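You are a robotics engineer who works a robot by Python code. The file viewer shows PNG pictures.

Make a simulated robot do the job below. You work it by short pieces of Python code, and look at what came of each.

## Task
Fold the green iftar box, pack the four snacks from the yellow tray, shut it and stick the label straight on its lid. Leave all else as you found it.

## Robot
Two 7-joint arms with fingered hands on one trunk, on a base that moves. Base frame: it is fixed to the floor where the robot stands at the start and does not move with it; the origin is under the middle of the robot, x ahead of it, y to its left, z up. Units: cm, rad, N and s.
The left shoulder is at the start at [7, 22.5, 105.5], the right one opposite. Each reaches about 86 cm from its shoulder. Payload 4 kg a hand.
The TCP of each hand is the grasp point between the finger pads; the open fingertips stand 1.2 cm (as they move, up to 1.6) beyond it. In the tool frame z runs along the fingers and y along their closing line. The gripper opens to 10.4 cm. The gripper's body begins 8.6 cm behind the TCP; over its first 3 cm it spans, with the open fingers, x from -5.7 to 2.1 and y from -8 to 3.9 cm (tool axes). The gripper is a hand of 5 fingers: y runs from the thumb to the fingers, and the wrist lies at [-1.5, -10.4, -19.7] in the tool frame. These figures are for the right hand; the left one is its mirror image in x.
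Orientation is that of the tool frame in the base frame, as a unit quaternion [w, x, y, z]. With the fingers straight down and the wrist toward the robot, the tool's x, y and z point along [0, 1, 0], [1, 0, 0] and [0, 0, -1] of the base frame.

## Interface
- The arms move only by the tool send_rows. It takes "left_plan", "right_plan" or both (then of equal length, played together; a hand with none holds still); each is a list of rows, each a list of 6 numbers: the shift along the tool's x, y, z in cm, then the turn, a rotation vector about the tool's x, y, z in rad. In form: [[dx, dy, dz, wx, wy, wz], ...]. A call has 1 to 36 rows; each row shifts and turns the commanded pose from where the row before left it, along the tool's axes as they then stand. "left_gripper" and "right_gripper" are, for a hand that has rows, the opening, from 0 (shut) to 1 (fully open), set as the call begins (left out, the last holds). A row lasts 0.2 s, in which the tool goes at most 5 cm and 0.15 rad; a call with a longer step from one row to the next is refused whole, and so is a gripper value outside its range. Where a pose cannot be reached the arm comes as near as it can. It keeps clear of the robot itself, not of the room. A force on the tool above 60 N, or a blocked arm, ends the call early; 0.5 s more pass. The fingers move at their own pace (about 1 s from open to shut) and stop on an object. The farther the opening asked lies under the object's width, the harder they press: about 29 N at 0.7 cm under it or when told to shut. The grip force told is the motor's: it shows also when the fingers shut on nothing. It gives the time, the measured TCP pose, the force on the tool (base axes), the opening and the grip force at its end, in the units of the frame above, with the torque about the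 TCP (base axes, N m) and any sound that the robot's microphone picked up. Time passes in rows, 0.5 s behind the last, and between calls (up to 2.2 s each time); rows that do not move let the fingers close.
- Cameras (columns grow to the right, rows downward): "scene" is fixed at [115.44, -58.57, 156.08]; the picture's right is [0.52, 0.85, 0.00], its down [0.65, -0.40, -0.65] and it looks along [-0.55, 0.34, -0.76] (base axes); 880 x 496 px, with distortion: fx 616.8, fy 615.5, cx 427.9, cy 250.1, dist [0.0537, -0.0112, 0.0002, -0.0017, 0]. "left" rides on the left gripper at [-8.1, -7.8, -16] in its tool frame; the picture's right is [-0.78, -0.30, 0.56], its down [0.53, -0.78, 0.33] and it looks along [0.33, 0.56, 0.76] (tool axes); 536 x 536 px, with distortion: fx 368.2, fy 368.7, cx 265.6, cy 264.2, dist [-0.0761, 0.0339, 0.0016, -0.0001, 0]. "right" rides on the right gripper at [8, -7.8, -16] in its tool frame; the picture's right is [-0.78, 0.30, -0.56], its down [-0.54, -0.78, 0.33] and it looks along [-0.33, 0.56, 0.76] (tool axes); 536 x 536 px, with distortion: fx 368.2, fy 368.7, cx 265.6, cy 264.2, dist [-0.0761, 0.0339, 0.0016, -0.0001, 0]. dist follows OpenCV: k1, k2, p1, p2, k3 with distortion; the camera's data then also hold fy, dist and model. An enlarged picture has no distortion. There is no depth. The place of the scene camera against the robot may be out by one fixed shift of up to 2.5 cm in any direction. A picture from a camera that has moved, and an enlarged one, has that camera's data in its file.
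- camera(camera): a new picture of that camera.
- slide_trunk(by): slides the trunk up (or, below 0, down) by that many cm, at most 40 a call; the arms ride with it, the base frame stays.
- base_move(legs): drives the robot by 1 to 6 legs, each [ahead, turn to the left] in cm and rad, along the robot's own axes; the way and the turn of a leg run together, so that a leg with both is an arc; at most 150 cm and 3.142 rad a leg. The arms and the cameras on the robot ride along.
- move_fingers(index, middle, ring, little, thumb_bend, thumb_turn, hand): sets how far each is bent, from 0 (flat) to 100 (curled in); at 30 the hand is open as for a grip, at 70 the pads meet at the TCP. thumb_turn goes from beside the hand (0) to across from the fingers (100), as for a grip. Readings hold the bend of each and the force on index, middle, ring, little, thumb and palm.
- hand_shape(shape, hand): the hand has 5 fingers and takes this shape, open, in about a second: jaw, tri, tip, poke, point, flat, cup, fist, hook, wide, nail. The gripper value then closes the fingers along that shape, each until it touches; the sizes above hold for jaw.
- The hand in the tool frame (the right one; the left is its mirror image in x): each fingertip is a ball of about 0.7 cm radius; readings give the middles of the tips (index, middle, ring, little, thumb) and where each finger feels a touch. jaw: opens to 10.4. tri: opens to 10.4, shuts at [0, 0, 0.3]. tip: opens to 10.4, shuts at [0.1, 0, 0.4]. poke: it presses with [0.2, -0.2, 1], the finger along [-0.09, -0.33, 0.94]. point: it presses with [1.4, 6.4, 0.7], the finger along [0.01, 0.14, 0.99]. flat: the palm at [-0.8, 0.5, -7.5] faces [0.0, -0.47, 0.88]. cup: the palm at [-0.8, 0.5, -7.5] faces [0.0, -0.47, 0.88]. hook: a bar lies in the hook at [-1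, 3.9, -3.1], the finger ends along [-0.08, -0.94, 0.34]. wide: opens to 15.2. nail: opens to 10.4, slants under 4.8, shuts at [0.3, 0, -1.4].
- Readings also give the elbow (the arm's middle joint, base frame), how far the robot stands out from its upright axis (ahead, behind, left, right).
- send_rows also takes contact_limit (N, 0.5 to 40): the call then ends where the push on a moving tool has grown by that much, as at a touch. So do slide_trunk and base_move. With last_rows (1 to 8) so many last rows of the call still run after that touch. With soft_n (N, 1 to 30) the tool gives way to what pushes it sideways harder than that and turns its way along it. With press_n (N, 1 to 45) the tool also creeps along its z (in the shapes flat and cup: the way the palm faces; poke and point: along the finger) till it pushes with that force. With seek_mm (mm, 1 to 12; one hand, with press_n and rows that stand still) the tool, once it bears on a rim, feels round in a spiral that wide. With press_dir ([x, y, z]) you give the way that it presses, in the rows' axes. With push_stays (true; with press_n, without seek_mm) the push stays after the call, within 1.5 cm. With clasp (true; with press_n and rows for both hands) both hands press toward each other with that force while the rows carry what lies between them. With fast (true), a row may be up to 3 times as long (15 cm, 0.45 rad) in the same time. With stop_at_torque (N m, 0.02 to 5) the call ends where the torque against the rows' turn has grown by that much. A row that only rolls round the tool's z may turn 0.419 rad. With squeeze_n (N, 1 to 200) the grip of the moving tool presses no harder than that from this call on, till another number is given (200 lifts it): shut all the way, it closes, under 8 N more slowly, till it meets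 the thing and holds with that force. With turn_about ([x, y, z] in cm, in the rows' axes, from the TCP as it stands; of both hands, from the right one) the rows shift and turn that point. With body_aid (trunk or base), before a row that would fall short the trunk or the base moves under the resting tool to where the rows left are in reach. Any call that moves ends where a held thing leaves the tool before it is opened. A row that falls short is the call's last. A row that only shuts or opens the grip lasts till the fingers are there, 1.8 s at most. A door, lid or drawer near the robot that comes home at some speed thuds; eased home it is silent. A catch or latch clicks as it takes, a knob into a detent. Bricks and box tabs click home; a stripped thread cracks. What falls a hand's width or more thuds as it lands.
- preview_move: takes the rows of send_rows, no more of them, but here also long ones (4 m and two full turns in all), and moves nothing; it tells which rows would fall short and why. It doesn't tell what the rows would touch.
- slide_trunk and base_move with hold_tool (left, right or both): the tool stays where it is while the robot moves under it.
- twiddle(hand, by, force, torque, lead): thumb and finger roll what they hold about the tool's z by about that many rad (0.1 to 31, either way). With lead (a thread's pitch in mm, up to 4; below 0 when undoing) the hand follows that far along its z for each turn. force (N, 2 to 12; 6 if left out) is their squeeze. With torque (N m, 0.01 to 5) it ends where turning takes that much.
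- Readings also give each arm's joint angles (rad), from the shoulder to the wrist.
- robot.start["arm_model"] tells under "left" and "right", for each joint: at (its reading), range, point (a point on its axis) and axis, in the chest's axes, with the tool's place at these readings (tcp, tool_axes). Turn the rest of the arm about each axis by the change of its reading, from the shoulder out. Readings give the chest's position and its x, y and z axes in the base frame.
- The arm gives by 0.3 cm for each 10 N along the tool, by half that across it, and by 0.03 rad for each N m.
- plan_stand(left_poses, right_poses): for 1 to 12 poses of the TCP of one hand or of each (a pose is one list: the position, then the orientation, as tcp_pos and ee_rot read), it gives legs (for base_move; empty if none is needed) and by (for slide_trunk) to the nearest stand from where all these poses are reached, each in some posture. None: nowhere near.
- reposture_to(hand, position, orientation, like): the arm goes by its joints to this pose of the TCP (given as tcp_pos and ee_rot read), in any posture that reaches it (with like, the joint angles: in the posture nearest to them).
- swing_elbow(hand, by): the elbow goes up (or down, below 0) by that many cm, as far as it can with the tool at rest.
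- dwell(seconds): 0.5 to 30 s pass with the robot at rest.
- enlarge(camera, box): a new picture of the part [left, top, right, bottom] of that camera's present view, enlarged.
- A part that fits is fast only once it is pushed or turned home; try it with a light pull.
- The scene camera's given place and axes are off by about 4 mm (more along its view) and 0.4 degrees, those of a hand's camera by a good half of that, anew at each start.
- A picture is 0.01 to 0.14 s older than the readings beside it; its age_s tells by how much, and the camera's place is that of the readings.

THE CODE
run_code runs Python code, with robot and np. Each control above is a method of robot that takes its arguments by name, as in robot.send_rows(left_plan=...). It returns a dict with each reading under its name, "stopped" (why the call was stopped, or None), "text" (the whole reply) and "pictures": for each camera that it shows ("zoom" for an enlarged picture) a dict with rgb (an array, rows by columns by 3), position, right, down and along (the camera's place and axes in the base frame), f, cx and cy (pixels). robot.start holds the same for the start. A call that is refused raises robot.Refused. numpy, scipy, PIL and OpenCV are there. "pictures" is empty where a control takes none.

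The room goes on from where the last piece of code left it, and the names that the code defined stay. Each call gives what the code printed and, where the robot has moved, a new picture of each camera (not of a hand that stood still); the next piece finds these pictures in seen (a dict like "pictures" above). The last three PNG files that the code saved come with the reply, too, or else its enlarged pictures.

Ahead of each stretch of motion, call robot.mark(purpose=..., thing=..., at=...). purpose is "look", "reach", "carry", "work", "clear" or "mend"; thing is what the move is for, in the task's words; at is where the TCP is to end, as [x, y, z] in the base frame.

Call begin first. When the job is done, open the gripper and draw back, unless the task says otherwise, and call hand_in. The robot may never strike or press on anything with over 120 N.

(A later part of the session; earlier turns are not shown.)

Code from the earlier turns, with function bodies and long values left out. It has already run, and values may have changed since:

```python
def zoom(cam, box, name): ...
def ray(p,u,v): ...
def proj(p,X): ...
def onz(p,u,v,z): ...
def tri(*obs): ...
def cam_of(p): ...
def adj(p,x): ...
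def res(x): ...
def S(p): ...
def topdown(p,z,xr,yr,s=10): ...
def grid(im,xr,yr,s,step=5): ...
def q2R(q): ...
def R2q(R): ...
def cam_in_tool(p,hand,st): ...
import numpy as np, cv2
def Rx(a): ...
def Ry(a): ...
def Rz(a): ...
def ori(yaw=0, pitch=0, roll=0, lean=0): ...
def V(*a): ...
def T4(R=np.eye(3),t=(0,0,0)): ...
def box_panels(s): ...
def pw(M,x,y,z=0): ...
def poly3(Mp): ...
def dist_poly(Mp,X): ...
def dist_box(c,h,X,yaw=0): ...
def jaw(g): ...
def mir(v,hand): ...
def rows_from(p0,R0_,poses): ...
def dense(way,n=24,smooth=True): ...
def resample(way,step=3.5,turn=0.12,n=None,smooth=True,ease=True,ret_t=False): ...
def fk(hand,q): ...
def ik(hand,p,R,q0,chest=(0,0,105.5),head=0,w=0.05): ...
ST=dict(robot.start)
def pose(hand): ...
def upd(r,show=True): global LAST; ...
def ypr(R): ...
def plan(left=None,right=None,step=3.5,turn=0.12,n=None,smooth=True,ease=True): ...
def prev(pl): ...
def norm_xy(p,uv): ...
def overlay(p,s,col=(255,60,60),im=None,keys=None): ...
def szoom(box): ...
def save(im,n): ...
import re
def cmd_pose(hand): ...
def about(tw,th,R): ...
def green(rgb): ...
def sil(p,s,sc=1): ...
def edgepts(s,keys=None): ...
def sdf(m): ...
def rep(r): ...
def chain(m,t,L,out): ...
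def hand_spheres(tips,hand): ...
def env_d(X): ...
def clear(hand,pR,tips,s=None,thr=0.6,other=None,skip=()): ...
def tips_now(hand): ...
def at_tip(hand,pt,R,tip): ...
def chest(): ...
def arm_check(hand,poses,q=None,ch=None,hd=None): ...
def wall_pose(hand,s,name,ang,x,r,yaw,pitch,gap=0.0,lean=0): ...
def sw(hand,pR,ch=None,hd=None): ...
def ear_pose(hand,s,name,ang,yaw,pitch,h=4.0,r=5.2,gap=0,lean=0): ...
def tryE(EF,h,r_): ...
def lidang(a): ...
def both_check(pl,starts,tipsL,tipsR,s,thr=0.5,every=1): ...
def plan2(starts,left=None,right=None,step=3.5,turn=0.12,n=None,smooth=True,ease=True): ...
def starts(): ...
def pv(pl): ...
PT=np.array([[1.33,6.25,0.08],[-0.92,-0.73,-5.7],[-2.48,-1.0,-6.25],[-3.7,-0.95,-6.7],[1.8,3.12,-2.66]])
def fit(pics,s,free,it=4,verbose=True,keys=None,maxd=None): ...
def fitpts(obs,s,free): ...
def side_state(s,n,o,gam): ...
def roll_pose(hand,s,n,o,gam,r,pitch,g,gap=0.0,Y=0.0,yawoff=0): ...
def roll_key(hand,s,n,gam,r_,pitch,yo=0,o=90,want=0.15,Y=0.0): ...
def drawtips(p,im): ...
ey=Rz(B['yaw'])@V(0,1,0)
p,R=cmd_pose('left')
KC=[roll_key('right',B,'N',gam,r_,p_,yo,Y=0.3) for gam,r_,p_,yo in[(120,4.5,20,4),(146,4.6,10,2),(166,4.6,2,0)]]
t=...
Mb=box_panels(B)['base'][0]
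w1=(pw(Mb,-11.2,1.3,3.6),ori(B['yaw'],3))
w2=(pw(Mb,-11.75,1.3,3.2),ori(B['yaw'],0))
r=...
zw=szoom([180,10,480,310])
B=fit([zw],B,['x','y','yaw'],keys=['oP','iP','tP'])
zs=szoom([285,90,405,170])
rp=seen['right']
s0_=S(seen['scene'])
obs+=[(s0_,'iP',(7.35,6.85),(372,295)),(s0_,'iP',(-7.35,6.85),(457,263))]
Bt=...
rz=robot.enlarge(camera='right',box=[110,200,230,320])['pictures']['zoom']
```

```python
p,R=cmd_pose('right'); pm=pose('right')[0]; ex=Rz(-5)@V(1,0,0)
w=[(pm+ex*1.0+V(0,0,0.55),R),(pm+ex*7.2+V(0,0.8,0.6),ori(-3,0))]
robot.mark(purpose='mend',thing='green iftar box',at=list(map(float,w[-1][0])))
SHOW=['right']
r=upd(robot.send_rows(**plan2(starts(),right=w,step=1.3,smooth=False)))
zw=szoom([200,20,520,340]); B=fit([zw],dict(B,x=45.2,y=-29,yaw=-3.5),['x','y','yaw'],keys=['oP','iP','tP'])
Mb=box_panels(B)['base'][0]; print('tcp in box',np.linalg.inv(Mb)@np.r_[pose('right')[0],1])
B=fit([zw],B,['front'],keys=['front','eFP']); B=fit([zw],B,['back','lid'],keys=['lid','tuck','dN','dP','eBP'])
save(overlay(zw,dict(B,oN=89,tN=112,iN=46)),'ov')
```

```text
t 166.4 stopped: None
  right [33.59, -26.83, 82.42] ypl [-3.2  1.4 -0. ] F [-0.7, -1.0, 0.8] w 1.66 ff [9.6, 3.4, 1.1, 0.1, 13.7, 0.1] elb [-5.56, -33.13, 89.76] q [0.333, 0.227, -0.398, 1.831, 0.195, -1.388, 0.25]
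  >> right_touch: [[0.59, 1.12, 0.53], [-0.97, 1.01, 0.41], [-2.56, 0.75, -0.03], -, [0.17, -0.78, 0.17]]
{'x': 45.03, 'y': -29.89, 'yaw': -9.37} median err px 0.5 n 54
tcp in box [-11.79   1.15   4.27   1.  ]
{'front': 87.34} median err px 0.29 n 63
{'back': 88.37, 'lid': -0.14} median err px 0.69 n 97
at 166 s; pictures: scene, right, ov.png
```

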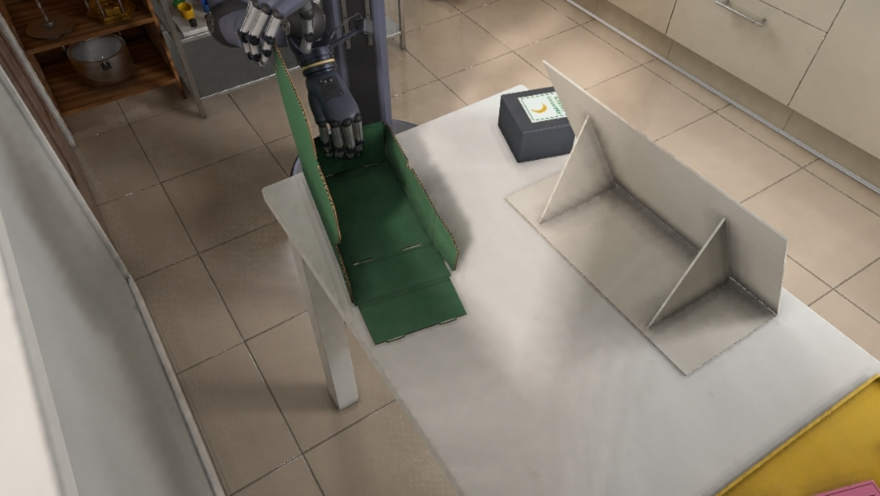

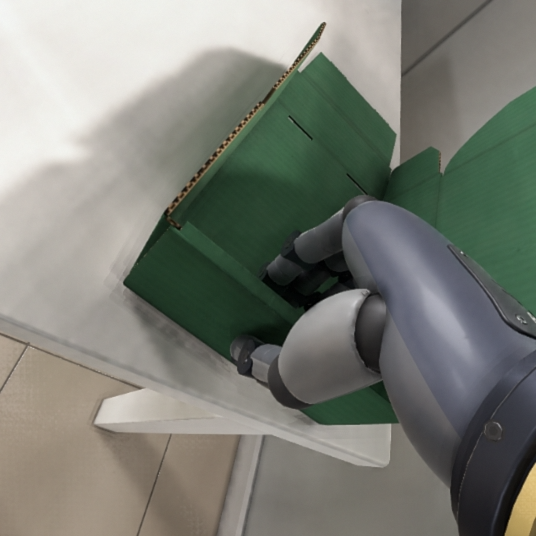

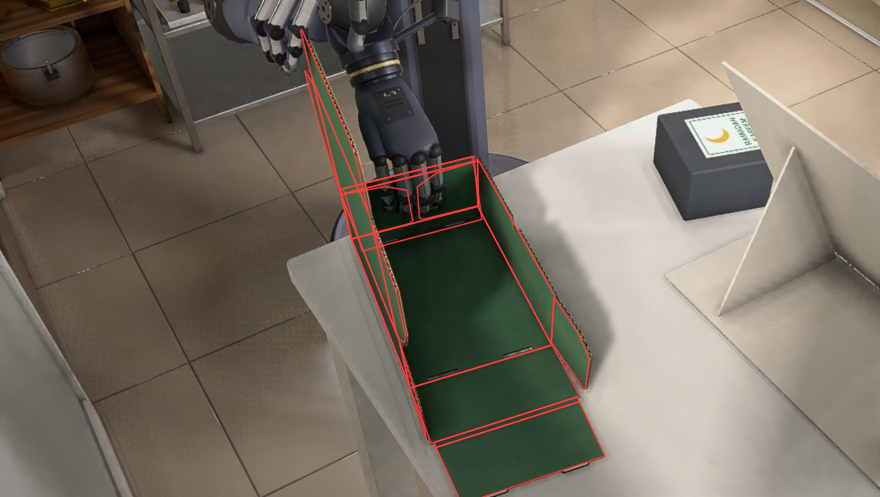

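```python
Ry_=ori(B['yaw'],0)
w1=(pw(Mb,-11.0,1.0,1.75),Ry_); w2=(pw(Mb,-11.75,1.0,1.85),ori(B['yaw'],2))
print(clear('right',w1,jaw(0.3),dict(B,oN=89,tN=112,iN=46),0.5))
robot.mark(purpose='work',thing='green iftar box',at=list(map(float,w2[0])))
pl=plan2(starts(),right=[(pw(Mb,-11.3,1.1,3.9),ori(-6,0.5)),w1],step=0.8,turn=0.06,ease=False)
r=upd(robot.send_rows(**pl,right_gripper=0.29,squeeze_n=200,contact_limit=10))
if not r['stopped']:
    pl=plan2(starts(),right=[w2],step=0.3,turn=0.04,ease=False); pl['right_plan']+=[[0]*6]*4
    r=upd(robot.send_rows(**pl,right_gripper=0.0)); print(r['right_finger_force'])
save(szoom([325,110,415,200])['rgb'],'z'); save(robot.enlarge(camera='right',box=[110,180,250,320])['pictures']['zoom']['rgb'],'r')
```

```text
{'index_tip/iN': -0.4, 'middle_tip/iN': -0.4, 'ring_tip/iN': -0.2, 'index/iN': 0.2, 'thumb_tip/oN': 0.3, 'middle/iN': 0.4, 'little_tip/iN': 0.4}
t 168.1 stopped: None
  right [34.43, -27.06, 79.69] ypl [-8.3  1.3 -0.4] F [-0.1, 0.4, 0.2] w 3.05 ff [6.2, 2.3, 0.8, 0.1, 9.6, 0.0] elb [-5.46, -33.41, 89.63] q [0.339, 0.236, -0.461, 1.756, 0.12, -1.326, 0.382]
  >> right_touch: [[0.55, 1.6, 0.48], [-0.96, 1.61, 0.38], [-2.79, 1.47, 0.24], -, [0.03, -0.94, 0.12]]
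t 170.0 stopped: None
  right [33.65, -26.92, 79.92] ypl [-9.9  3.   0.9] F [0.0, 0.4, 0.2] w 1.3 ff [13.6, 6.1, 1.4, 1.1, 22.1, 0.0] elb [-6.55, -33.2, 89.45] q [0.295, 0.241, -0.449, 1.799, 0.094, -1.306, 0.417]
  >> left_mean force: [0.18, -0.26, 0.34] | right_mean force: [0.1, 0.5, -0.32] | right_touch: [[0.72, 0.91, 0.31], [-1.09, 0.88, 0.16], [-2.7, 0.64, -0.05], [-4.2, 0.64, -1.27], [0.05, -0.12, 0.03]]
28.9
at 170 s; pictures: scene, right, z.png, r.png
```

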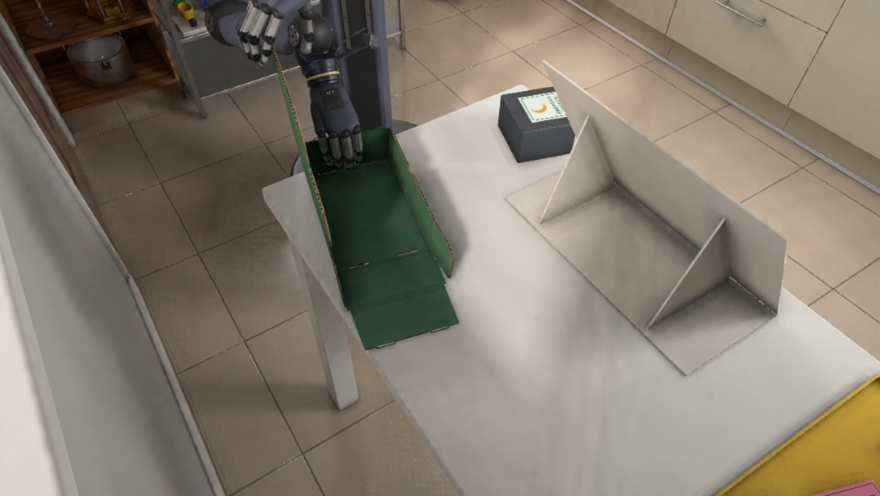

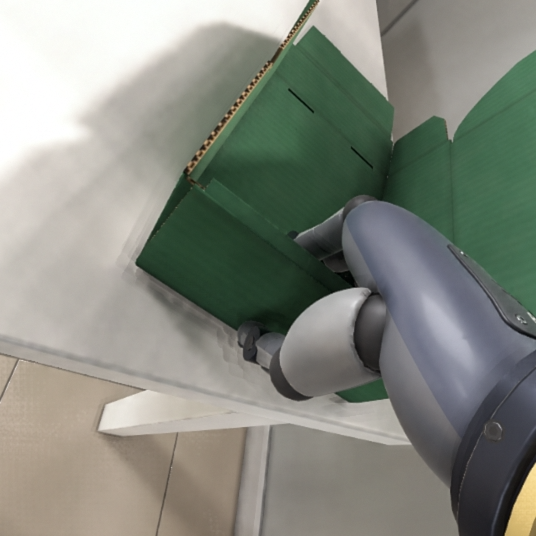

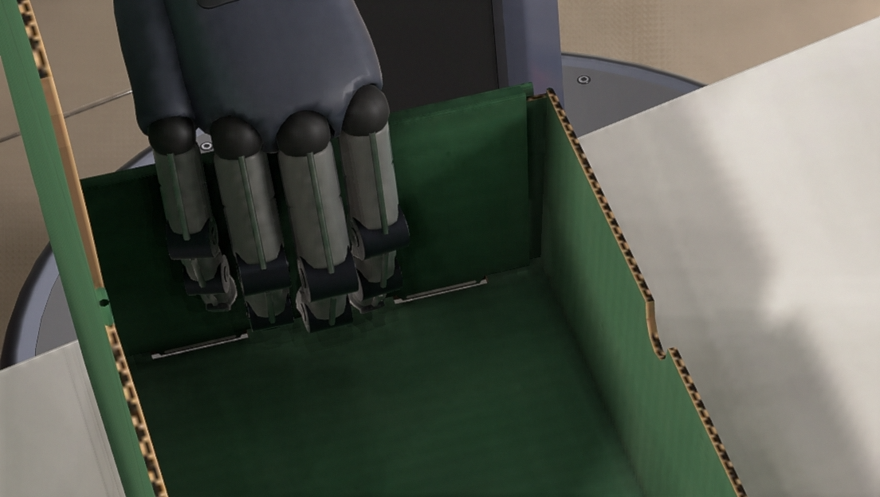

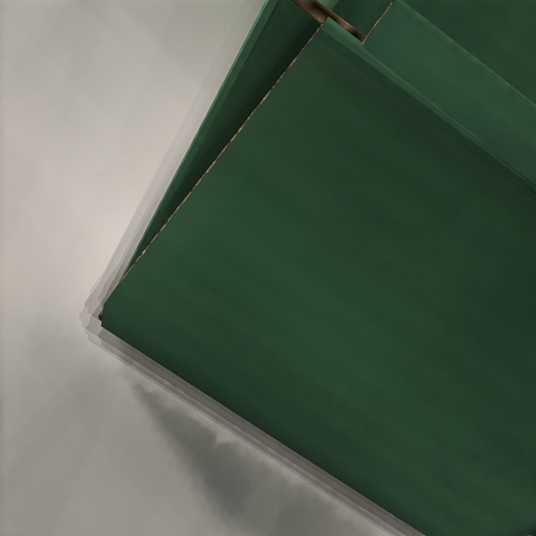

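```python
robot.mark(purpose='work',thing='green iftar box',at=[33.6,-26.9,79.4])
r=upd(robot.send_rows(right_plan=[[0,0,0.1,0.02,0,0]]*2+[[0]*6]*4,press_n=14)); print(r['text'][-300:])
save(szoom([325,135,415,190])['rgb'],'z')
```

```text
t 171.3 stopped: None
  right [33.78, -26.94, 79.76] ypl [-9.8  1.5  0.9] F [-2.1, -0.6, 16.1] w 1.24 ff [15.3, 5.9, 1.8, 0.5, 25.9, 0.1] elb [-5.95, -33.38, 89.54] q [0.316, 0.232, -0.447, 1.77, 0.113, -1.319, 0.405]
  >> left_mean force: [0.23, -0.01, -0.18] | right_mean force: [-2.87, 1.06, 14.21] | right_touch: [[0.74, 0.82, 0.37], [-0.98, 0.65, 0.19], [-2.62, 0.62, -0.12], [-4.02, 0.56, -1.17], [0.2, -0.2, 0.15]]
a turn about the tool's z of: [1.047, -2.443]
trunk travel left (down, up): [-69.2, 24.8]
robot x, y, heading: [-16.21, -0.32, -0.268]
stands out: [61.8, 27.0, 30.8, 36.1]
chest position: [-16.42, 0.06, 119.66]
chest axes: [[0.9638, -0.2664, 0.0018], [0.2664, 0.9639, 0.0001], [-0.0018, 0.0004, 1.0]]
at 171 s; pictures: scene, z.png
```

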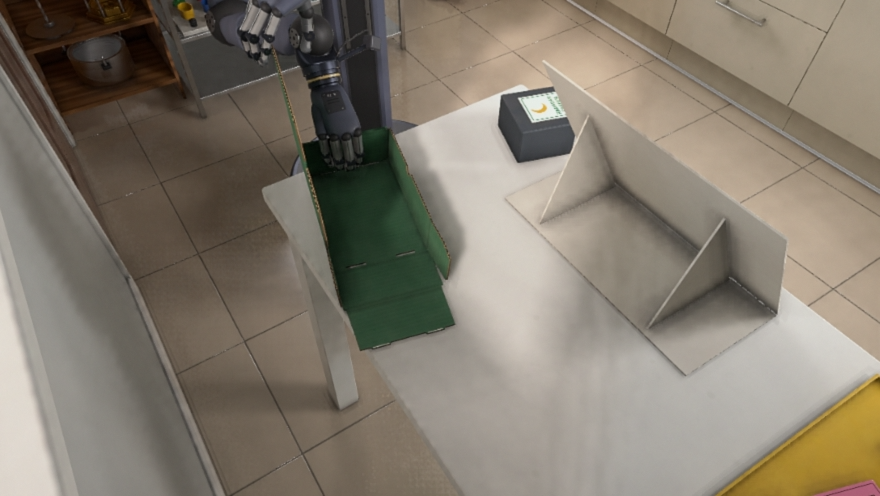

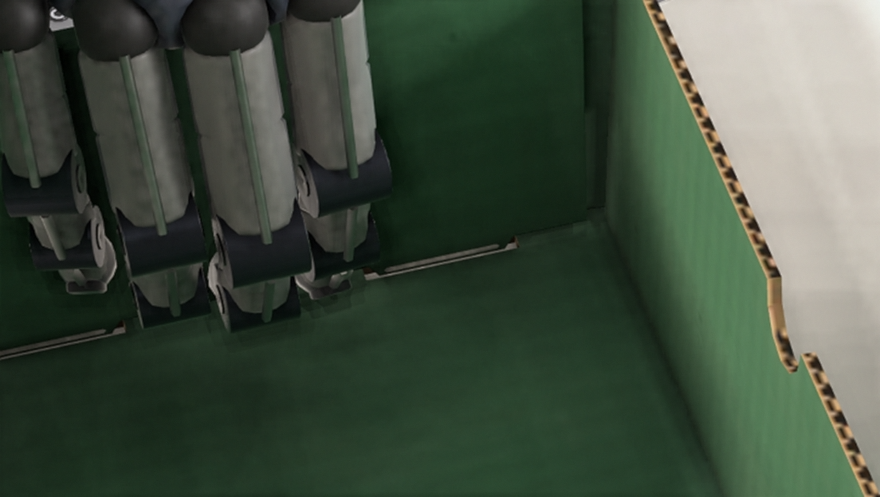

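```python
print([k for k in ST.keys()])
print({k:ST[k] for k in ST if 'sound' in k or 'hear' in k})
z1=robot.enlarge(camera='scene',box=[355,150,395,172])['pictures']['zoom']; print(z1['f'])
im=z1['rgb']; h,w=im.shape[:2]
save(np.uint8(np.clip((im.astype(float)/255)**0.6*255,0,255)),'z')
z2=robot.enlarge(camera='right',box=[165,150,245,230])['pictures']['zoom']; save(np.uint8((z2['rgb']/255.)**0.6*255),'r')
```

```text
['stopped', 'text', 't', 'left_tcp_pos', 'left_ee_rot', 'left_force', 'left_ft_torque', 'left_gripper_width', 'left_finger_force', 'left_shape', 'left_bend', 'left_finger forces', 'left_fingertips', 'left_joint angles', 'left_elbow', 'right_tcp_pos', 'right_ee_rot', 'right_force', 'right_ft_torque', 'right_gripper_width', 'right_finger_force', 'right_shape', 'right_bend', 'right_finger forces', 'right_fingertips', 'right_joint angles', 'right_elbow', 'trunk travel left (down, up)', 'robot x, y, heading', 'stands out', 'chest position', 'chest axes', 'pictures', 'arm_model', "left joints allow a turn about the tool's z of", "right joints allow a turn about the tool's z of", 'stopped in row 5 (right hand)', 'left_mean force', 'right_mean force', 'right_still pressing with', 'right_touch', 'right hand out of reach, approached as far as the arm can', 'left_touch', 'left_still pressing with', 'stopped in row 6 (right hand)', 'stopped in row 7 (right hand)', 'left hand out of reach, approached as far as the arm can']
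{}
9756.5
at 171 s; pictures: z.png, r.png
```

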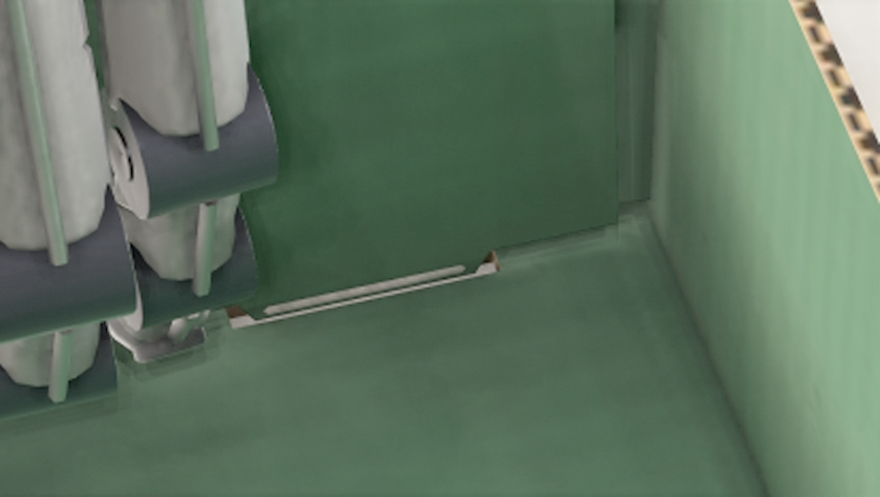

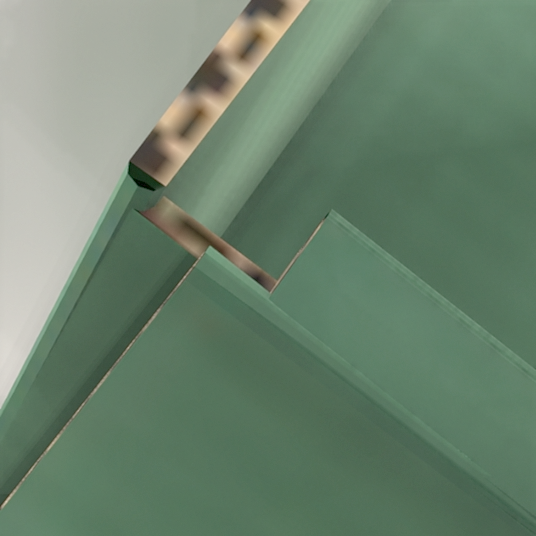

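```python
LOG=[]
_upd=upd
def upd(r,show=True):
    LOG.append(r.get('text',''))
    s=[l for l in r.get('text','').split('\n') if re.search('sound|click|heard|thud|crack|microph',l)]
    if s: print('!!SOUND',s)
    if not show and (r.get('stopped') or 'out of reach' in r.get('text','')): print('!!',r.get('stopped'),[l for l in r['text'].split('\n') if 'out of reach' in l])
    return _upd(r,show)
zw=szoom([220,30,520,360]); B=fit([zw],dict(B,y=-30.5,yaw=-13),['x','y','yaw'],keys=['oP','iP','tP'])
B.update(oN=90,tN=90,iN=90,eFN=90,eBN=90)
B=fit([zw],B,['front'],keys=['front','eFP'])
Mb=box_panels(B)['base'][0]; print('R tcp in box',(np.linalg.inv(Mb)@np.r_[pose('right')[0],1]))
Rh=('right',pose('right'),tips_now('right'))
for yaw,pit,ln in[(-90,15,0),(-90,25,0),(-100,25,0),(-85,25,-10),(-100,20,-15)]:
    w=at_tip('left',pw(Mb,-11.55,5.6,8.5),ori(yaw,pit,0,ln),PT[0]); print(yaw,pit,ln,w[0],sw('left',w),clear('left',w,PT,B,1.5,Rh))
save(overlay(zw,B),'ov')
```

```text
{'x': 45.6, 'y': -30.5, 'yaw': -13.19} median err px 0.48 n 59
{'front': 87.78} median err px 0.46 n 63
R tcp in box [-12.32   0.77   1.61   1.  ]
-90 15 0 [ 36.96 -16.36  85.11] 50.6 {'index_tip/tN': 0.2, 'index_tip/iN': 0.2, 'index_tip/oN': 0.3, 'index_tip/eFN': 0.8, 'index/otherhand': 0.8, 'index/tN': 0.9, 'index/iN': 0.9, 'index_tip/otherhand': 0.9, 'index/oN': 1.0, 'index/eFN': 1.5}
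-90 25 0 [ 36.96 -16.72  84.08] 51.2 {'index_tip/tN': 0.2, 'index_tip/iN': 0.2, 'index_tip/oN': 0.3, 'index_tip/eFN': 0.8, 'index/tN': 0.8, 'index/iN': 0.8, 'index/oN': 0.9, 'index_tip/otherhand': 0.9, 'index/otherhand': 1.0, 'index/eFN': 1.4}
-100 25 0 [ 37.93 -17.03  84.08] 54.9 {'index_tip/tN': 0.2, 'index_tip/iN': 0.2, 'index_tip/oN': 0.3, 'index_tip/eFN': 0.8, 'index/tN': 0.8, 'index/iN': 0.8, 'index/oN': 0.9, 'index_tip/otherhand': 0.9, 'index/otherhand': 1.0, 'index/eFN': 1.5}
-85 25 -10 [ 36.   -16.66  83.89] 51.2 {'index_tip/tN': 0.2, 'index_tip/iN': 0.2, 'index_tip/oN': 0.3, 'index_tip/eFN': 0.8, 'index/tN': 0.8, 'index/iN': 0.8, 'index/oN': 0.9, 'index_tip/otherhand': 0.9, 'index/otherhand': 1.0, 'index/eFN': 1.4}
-100 20 -15 [ 37.4  -16.73  84.31] 57.7 {'index_tip/tN': 0.2, 'index_tip/iN': 0.2, 'index_tip/oN': 0.3, 'index_tip/eFN': 0.8, 'index/tN': 0.8, 'index/iN': 0.8, 'index/otherhand': 0.9, 'index_tip/otherhand': 0.9, 'index/oN': 1.0, 'index/eFN': 1.5}
at 171 s; pictures: ov.png
```

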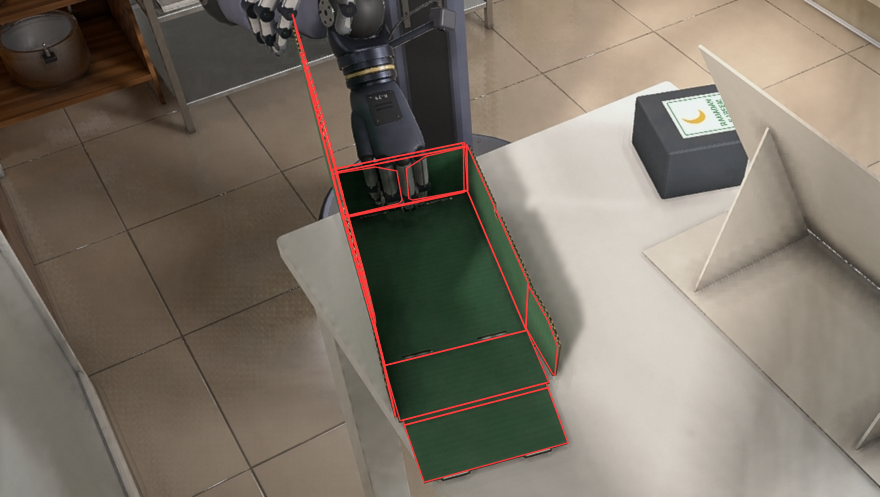

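```python
import inspect, time
print(B)
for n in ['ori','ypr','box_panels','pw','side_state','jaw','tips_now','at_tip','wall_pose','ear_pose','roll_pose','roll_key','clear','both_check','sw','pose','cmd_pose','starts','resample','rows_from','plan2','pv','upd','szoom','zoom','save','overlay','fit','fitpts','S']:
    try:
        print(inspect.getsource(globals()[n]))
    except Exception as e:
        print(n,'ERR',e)
```

```text
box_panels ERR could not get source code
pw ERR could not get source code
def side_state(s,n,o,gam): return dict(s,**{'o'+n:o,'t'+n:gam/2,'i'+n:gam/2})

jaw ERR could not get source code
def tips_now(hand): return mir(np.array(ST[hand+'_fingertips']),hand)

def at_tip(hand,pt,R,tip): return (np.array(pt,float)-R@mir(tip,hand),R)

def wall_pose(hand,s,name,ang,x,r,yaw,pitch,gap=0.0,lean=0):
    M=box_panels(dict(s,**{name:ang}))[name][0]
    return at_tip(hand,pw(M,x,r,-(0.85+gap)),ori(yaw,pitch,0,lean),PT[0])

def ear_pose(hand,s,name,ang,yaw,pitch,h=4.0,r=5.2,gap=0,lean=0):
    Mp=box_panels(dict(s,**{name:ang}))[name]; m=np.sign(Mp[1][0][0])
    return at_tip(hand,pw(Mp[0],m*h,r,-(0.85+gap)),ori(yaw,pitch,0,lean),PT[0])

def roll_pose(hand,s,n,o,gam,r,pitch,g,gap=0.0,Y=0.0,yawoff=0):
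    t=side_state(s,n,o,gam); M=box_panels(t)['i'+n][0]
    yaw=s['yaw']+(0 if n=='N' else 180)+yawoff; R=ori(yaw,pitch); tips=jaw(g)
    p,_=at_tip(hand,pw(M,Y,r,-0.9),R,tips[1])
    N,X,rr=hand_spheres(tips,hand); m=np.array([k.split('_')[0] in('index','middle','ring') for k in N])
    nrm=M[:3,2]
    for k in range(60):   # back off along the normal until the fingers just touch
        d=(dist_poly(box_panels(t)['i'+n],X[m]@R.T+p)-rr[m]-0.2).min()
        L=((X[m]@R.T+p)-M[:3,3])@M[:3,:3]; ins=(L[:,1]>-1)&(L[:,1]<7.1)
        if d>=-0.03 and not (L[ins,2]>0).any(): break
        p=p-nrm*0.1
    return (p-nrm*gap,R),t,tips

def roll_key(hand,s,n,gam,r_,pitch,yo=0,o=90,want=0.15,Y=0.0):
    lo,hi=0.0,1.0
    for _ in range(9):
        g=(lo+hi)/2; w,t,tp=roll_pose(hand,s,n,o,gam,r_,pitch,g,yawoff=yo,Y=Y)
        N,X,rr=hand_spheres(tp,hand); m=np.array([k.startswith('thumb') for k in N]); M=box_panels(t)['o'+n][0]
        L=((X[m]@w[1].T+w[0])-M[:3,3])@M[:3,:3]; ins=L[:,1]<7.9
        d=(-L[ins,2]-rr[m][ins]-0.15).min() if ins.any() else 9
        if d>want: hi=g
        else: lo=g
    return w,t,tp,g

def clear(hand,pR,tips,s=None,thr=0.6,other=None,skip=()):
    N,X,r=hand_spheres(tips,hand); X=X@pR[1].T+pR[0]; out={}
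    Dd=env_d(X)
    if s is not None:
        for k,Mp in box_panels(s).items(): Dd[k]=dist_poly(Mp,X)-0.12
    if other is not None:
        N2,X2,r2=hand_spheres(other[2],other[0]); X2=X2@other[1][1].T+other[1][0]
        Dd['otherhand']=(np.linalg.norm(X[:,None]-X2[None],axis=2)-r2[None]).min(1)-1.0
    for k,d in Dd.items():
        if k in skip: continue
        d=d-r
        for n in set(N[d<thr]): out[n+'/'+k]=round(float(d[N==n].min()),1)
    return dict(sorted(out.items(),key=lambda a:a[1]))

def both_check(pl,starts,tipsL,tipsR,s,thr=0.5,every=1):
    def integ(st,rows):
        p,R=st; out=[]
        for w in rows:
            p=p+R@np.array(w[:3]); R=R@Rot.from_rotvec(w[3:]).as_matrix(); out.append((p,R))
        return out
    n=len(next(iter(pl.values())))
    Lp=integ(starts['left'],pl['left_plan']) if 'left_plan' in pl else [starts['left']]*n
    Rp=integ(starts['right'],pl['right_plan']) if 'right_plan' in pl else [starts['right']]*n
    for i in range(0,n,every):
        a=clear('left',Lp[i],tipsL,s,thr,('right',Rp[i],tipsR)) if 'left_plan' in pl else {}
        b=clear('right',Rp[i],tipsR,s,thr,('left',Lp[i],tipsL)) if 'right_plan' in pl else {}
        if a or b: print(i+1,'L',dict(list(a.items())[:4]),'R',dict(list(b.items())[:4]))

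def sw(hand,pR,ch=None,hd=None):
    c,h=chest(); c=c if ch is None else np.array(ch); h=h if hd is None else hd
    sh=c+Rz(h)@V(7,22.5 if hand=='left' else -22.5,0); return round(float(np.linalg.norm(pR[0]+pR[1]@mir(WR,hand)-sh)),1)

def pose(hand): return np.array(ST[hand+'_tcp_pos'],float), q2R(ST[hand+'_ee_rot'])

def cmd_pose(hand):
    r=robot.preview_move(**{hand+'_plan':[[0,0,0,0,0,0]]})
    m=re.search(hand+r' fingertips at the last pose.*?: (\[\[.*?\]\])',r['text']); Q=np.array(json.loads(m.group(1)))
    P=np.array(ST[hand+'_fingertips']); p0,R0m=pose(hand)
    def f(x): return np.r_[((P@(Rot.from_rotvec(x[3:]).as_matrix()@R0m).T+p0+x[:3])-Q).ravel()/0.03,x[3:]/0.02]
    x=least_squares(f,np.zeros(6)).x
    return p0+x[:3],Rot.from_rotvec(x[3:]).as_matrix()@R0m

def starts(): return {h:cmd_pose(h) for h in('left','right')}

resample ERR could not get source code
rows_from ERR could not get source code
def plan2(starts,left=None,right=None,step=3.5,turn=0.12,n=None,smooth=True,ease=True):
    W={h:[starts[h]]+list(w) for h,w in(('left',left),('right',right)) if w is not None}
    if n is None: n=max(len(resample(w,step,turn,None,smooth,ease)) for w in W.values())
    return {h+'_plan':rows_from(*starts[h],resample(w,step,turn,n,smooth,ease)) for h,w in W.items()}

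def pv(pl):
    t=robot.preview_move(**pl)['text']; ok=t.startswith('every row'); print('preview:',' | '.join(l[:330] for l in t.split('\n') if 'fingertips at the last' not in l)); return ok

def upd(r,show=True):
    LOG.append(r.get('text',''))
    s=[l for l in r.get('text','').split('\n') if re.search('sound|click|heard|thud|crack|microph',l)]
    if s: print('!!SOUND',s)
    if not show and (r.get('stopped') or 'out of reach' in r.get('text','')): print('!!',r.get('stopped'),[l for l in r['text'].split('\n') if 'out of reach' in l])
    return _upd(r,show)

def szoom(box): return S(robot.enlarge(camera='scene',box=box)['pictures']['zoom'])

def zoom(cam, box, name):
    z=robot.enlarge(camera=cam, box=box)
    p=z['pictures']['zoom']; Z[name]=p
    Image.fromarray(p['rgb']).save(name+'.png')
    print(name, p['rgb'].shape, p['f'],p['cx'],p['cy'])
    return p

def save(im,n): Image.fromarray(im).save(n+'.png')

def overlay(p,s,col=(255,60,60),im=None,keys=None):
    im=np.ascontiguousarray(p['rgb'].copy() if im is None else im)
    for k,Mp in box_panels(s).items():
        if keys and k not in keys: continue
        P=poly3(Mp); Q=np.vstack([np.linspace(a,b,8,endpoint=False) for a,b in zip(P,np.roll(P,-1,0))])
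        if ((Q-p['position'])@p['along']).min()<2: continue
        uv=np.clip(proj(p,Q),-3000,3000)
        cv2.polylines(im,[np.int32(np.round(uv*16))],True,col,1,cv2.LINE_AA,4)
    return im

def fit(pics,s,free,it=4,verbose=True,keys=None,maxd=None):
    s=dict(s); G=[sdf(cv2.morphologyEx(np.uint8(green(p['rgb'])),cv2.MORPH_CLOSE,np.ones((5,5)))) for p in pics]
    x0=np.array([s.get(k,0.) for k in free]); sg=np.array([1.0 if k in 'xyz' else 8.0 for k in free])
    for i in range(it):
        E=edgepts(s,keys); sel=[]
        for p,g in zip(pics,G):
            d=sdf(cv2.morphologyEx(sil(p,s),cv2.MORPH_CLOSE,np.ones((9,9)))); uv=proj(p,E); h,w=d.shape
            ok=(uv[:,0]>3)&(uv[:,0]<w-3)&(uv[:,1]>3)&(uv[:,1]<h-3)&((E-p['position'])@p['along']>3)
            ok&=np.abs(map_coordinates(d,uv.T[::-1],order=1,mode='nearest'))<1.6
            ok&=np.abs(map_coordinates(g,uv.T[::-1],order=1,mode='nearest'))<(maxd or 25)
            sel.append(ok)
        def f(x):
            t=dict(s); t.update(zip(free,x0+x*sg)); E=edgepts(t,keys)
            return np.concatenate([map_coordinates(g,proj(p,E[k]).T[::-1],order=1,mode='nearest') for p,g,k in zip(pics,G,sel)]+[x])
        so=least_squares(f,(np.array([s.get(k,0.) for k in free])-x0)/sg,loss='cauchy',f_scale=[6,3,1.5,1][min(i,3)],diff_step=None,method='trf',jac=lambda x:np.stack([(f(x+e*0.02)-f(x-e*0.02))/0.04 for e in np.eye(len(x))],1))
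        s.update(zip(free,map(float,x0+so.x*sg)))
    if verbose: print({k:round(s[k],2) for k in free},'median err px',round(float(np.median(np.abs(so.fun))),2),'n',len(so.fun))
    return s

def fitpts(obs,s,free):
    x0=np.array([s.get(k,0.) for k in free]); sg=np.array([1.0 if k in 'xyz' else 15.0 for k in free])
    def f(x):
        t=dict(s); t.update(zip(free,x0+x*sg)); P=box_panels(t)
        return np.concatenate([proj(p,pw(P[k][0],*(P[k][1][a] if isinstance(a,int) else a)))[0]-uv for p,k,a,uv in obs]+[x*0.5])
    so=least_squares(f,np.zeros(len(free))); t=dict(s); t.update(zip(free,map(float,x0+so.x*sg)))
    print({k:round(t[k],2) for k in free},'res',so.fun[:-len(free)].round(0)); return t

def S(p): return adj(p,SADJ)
at 171 s; pictures: none, as the robot has not moved
```

```python
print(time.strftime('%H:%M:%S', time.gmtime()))
print(B)
ps=S(robot.camera(camera='scene')['pictures']['scene'])
pl_=robot.camera(camera='left')['pictures']['left']
pr_=robot.camera(camera='right')['pictures']['right']
save(ps['rgb'],'a'); 
save(np.hstack([pl_['rgb'],pr_['rgb']]),'b')
uv=proj(ps,np.array([[45.6,-30.5,85]]))[0]; print(uv)
z=szoom([int(uv[0]-150),int(uv[1]-130),int(uv[0]+150),int(uv[1]+110)]); save(z['rgb'],'c')
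print(LOG[-1])
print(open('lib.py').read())
```

```text
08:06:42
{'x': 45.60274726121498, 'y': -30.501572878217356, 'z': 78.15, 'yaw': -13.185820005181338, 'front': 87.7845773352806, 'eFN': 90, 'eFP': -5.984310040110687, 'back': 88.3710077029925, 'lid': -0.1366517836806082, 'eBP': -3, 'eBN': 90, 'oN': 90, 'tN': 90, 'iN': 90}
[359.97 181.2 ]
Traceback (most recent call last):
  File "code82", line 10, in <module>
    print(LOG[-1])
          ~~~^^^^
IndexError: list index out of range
at 171 s; pictures: a.png, b.png, c.png
```

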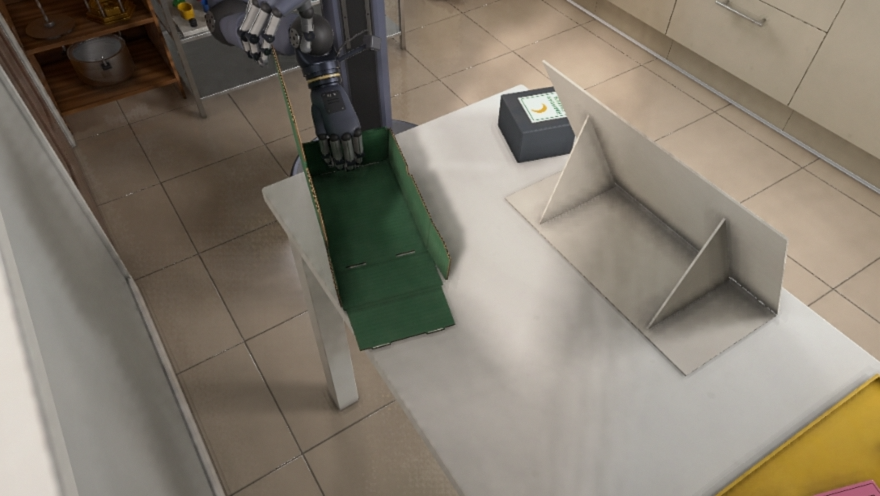

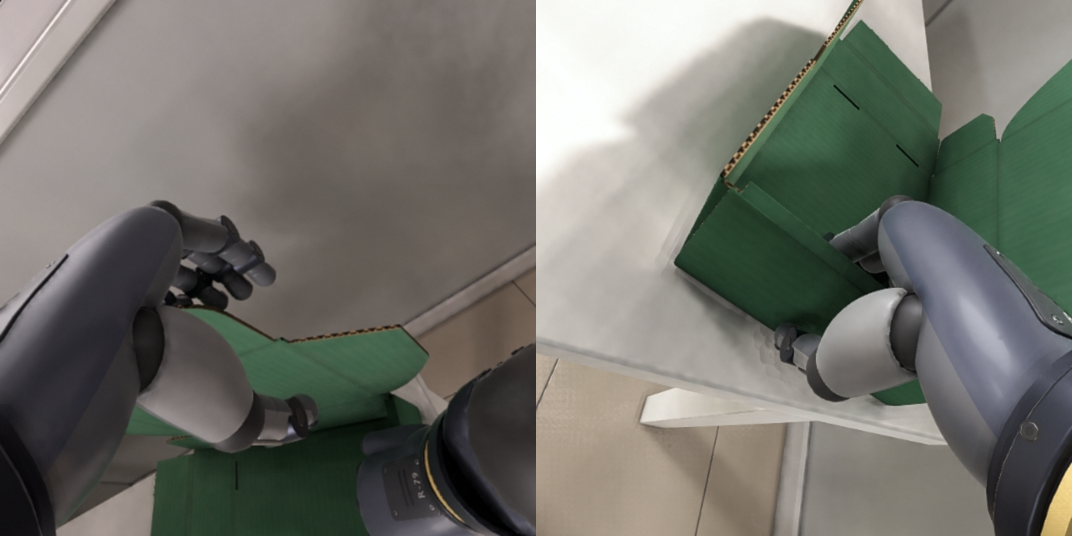

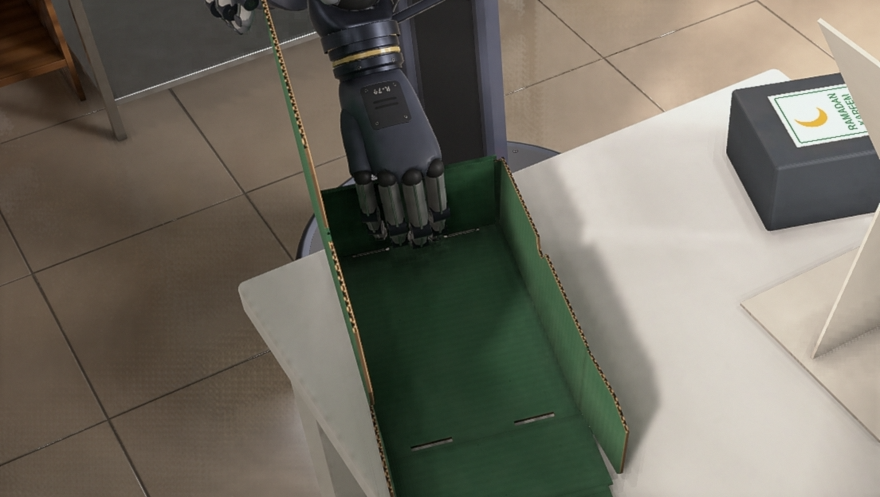

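```python
print({k:v for k,v in ST.items() if k not in('pictures','text')})
print(ST.get('text'))
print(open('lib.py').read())
uv=proj(ps,np.array([[34.5,-27.5,80]]))[0]; print(uv)
z=szoom([int(uv[0]-70),int(uv[1]-50),int(uv[0]+70),int(uv[1]+30)]); save(np.uint8(255*(z['rgb']/255.)**0.6),'c')
```

```text
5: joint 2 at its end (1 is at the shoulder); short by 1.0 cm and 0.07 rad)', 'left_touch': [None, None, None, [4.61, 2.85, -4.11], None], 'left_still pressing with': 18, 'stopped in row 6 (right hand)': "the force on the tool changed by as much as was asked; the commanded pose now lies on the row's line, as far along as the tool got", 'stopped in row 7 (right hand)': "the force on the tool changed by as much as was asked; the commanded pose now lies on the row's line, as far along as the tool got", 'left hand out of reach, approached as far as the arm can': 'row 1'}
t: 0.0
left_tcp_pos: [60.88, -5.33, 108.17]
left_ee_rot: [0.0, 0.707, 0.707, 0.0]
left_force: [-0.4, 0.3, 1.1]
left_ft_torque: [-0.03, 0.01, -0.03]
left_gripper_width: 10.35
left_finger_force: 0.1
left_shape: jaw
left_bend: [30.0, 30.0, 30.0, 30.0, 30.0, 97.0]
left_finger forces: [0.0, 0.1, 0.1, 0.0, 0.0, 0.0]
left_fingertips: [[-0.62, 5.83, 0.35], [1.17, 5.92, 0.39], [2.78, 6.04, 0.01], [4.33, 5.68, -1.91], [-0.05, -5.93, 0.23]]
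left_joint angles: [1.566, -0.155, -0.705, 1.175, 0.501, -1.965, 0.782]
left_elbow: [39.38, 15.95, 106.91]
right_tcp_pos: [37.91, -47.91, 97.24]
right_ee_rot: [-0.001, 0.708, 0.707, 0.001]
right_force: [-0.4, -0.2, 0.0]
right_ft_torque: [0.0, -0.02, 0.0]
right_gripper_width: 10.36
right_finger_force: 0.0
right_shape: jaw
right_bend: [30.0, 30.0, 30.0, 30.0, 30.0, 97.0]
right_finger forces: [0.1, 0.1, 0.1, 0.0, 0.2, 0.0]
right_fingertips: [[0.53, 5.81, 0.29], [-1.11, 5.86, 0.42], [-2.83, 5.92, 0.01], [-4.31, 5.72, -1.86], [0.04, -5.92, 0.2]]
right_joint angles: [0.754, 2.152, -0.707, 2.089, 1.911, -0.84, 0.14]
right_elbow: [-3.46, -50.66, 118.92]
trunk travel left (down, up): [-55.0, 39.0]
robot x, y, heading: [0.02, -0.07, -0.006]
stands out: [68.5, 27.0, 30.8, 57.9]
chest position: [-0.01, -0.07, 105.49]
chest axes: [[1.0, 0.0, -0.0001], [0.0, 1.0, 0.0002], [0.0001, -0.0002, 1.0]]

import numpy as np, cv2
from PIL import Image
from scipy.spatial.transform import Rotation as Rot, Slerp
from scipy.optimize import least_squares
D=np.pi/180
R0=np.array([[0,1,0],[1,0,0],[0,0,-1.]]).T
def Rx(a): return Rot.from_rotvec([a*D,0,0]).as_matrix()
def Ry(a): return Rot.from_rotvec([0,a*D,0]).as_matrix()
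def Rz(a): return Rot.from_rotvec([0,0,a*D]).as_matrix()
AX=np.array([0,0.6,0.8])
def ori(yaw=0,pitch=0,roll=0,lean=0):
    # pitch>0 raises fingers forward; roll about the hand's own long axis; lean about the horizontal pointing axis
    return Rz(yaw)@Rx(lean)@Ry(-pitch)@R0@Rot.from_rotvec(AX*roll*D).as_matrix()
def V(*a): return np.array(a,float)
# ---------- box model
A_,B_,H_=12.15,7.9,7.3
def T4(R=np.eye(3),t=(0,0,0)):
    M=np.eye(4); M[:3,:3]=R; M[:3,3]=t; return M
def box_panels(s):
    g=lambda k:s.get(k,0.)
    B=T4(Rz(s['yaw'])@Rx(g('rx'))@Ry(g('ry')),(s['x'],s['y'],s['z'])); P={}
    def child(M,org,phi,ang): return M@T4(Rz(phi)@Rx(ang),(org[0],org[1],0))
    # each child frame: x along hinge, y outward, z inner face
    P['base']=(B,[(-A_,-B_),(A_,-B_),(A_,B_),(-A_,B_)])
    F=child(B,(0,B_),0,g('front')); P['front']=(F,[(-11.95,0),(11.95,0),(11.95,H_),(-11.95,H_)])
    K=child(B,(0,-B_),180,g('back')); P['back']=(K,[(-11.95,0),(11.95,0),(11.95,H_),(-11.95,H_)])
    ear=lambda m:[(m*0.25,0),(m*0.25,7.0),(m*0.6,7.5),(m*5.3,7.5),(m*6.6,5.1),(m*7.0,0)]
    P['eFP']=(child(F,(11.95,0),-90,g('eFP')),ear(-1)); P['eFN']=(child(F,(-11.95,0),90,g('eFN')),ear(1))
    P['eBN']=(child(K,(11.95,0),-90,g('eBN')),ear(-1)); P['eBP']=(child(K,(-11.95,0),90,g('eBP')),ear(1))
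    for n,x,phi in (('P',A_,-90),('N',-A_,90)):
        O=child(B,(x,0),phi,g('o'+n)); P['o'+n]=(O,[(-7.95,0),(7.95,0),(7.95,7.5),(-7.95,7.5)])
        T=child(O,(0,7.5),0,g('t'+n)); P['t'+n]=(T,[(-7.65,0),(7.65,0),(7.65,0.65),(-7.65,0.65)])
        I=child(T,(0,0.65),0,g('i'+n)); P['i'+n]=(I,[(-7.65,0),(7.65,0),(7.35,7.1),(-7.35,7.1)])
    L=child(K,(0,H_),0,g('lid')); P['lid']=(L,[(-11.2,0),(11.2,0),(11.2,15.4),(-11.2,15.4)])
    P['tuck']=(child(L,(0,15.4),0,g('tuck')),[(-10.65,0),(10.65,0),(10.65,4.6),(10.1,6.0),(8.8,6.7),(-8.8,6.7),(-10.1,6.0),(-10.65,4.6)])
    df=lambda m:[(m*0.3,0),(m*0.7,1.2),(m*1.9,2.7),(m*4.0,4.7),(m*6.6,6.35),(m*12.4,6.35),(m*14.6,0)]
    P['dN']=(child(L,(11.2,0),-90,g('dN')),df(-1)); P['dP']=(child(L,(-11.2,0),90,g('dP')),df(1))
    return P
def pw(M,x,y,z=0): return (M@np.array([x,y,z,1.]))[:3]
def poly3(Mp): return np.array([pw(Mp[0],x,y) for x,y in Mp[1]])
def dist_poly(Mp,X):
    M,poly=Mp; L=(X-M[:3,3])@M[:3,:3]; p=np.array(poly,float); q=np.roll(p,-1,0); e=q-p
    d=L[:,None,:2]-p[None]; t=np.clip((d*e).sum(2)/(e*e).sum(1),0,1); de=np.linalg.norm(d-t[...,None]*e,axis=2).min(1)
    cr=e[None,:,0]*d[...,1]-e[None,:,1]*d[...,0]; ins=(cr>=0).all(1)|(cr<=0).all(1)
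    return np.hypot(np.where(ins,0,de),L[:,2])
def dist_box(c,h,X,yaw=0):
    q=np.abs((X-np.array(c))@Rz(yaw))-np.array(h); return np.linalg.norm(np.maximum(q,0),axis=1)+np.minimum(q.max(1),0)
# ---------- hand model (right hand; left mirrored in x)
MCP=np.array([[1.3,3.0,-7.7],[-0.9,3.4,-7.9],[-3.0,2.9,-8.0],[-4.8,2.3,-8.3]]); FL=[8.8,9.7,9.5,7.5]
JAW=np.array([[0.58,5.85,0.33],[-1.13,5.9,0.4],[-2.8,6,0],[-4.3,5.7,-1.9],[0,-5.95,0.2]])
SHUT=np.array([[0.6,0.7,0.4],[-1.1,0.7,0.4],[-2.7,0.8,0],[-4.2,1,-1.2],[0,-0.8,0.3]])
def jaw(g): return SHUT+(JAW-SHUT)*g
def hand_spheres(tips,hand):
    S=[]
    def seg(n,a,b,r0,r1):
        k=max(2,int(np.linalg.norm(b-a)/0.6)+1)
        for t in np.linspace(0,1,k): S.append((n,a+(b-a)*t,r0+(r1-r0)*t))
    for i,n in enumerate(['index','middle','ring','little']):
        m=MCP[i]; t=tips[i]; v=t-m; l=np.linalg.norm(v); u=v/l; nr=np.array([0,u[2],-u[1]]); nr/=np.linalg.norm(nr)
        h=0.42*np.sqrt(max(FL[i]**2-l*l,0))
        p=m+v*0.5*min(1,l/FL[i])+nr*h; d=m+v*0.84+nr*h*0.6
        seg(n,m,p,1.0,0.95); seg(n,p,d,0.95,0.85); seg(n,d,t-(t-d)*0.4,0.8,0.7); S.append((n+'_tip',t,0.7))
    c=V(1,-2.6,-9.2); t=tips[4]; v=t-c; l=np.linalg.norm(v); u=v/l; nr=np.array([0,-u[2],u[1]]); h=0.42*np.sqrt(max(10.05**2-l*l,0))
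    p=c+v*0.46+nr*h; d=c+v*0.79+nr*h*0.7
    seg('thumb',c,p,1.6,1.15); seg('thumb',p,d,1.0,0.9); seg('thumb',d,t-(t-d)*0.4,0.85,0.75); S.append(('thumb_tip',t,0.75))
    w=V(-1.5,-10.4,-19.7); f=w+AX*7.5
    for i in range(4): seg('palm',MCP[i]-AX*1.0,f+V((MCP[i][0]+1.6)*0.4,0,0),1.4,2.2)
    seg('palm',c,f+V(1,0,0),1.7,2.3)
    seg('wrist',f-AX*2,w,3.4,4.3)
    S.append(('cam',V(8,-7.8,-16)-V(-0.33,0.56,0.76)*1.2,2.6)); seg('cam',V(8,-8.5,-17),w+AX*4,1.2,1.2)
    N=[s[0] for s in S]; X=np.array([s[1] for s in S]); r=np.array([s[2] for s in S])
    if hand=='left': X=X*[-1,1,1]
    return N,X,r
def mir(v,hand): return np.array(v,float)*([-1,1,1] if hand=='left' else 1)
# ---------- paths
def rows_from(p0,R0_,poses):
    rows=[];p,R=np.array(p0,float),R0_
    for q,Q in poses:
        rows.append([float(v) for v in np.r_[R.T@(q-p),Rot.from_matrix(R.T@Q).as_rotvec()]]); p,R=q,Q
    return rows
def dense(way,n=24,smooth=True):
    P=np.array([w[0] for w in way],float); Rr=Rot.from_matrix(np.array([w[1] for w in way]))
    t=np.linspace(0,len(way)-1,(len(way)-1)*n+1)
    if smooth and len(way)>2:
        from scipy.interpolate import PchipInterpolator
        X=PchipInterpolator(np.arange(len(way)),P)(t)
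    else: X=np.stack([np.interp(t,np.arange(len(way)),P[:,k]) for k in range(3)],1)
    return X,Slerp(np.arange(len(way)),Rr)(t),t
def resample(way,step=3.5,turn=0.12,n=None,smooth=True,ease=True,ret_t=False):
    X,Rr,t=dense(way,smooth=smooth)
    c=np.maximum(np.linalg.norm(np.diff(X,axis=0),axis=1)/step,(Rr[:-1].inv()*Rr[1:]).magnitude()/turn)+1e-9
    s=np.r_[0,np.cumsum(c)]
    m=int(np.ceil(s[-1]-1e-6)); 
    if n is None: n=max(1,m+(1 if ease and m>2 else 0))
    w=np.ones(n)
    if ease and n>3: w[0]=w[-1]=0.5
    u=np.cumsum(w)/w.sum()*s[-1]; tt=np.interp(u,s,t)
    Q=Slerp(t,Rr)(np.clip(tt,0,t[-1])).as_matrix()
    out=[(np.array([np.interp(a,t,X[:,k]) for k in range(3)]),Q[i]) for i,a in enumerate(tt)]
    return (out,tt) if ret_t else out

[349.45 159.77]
at 171 s; pictures: c.png
```

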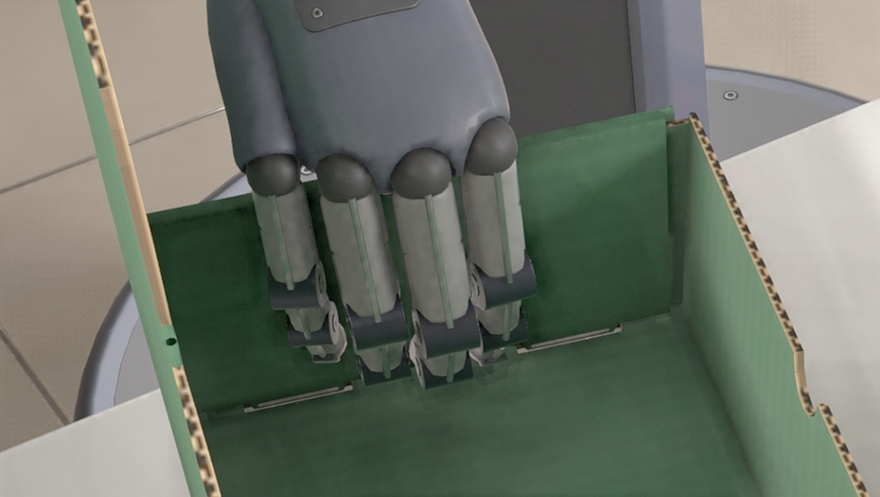

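```python
print(list(ST.keys()))
print(PT)
st=starts()
for h in st: print(h, st[h][0].round(2), ypr(st[h][1]), pose(h)[0].round(2), ypr(pose(h)[1]))
print({k:ST[k] for k in ST if k.startswith('right_') })
Mb=box_panels(B)['base'][0]
uv=proj(ps,np.array([pw(Mb,-11.5,4,0.5)]))[0]
z=szoom([int(uv[0]-22),int(uv[1]-14),int(uv[0]+22),int(uv[1]+11)]); save(np.uint8(255*(z['rgb']/255.)**0.6),'c')
z=zoom('right',[150,150,330,330],'tmp'); save(np.uint8(255*(z['rgb']/255.)**0.6),'b')
```

```text
['stopped', 'text', 't', 'left_tcp_pos', 'left_ee_rot', 'left_force', 'left_ft_torque', 'left_gripper_width', 'left_finger_force', 'left_shape', 'left_bend', 'left_finger forces', 'left_fingertips', 'left_joint angles', 'left_elbow', 'right_tcp_pos', 'right_ee_rot', 'right_force', 'right_ft_torque', 'right_gripper_width', 'right_finger_force', 'right_shape', 'right_bend', 'right_finger forces', 'right_fingertips', 'right_joint angles', 'right_elbow', 'trunk travel left (down, up)', 'robot x, y, heading', 'stands out', 'chest position', 'chest axes', 'pictures', 'arm_model', "left joints allow a turn about the tool's z of", "right joints allow a turn about the tool's z of", 'stopped in row 5 (right hand)', 'left_mean force', 'right_mean force', 'right_still pressing with', 'right_touch', 'right hand out of reach, approached as far as the arm can', 'left_touch', 'left_still pressing with', 'stopped in row 6 (right hand)', 'stopped in row 7 (right hand)', 'left hand out of reach, approached as far as the arm can']
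[[ 1.33  6.25  0.08]
 [-0.92 -0.73 -5.7 ]
 [-2.48 -1.   -6.25]
 [-3.7  -0.95 -6.7 ]
 [ 1.8   3.12 -2.66]]
left [ 31.78 -35.08 103.79] [-90.67   7.55  -0.02] [ 31.68 -35.07 103.81] [-90.79   8.26   0.17]
right [ 33.68 -26.94  78.78] [-10.22   1.35   0.72] [ 33.78 -26.94  79.76] [-9.81  1.47  0.86]
{'right_tcp_pos': [33.78, -26.94, 79.76], 'right_ee_rot': [0.005, 0.765, 0.644, 0.014], 'right_force': [-2.1, -0.6, 16.1], 'right_ft_torque': [0.03, -0.06, -0.01], 'right_gripper_width': 1.24, 'right_finger_force': 29.1, 'right_shape': 'jaw', 'right_bend': [67.0, 68.0, 68.0, 69.0, 67.0, 100.0], 'right_finger forces': [15.3, 5.9, 1.8, 0.5, 25.9, 0.1], 'right_fingertips': [[0.71, 1.21, 0.26], [-1.09, 1.22, 0.23], [-2.75, 1.23, -0.06], [-4.18, 1.11, -1.2], [0.13, -0.62, -0.03]], 'right_joint angles': [0.316, 0.232, -0.447, 1.77, 0.113, -1.319, 0.405], 'right_elbow': [-5.95, -33.38, 89.54], 'right_mean force': [-2.87, 1.06, 14.21], 'right_still pressing with': 17, 'right_touch': [[0.74, 0.82, 0.37], [-0.98, 0.65, 0.19], [-2.62, 0.62, -0.12], [-4.02, 0.56, -1.17], [0.2, -0.2, 0.15]]}
tmp (536, 536, 3) 1081.9 344.8 340.9
at 171 s; pictures: scene, c.png, tmp.png, b.png
```

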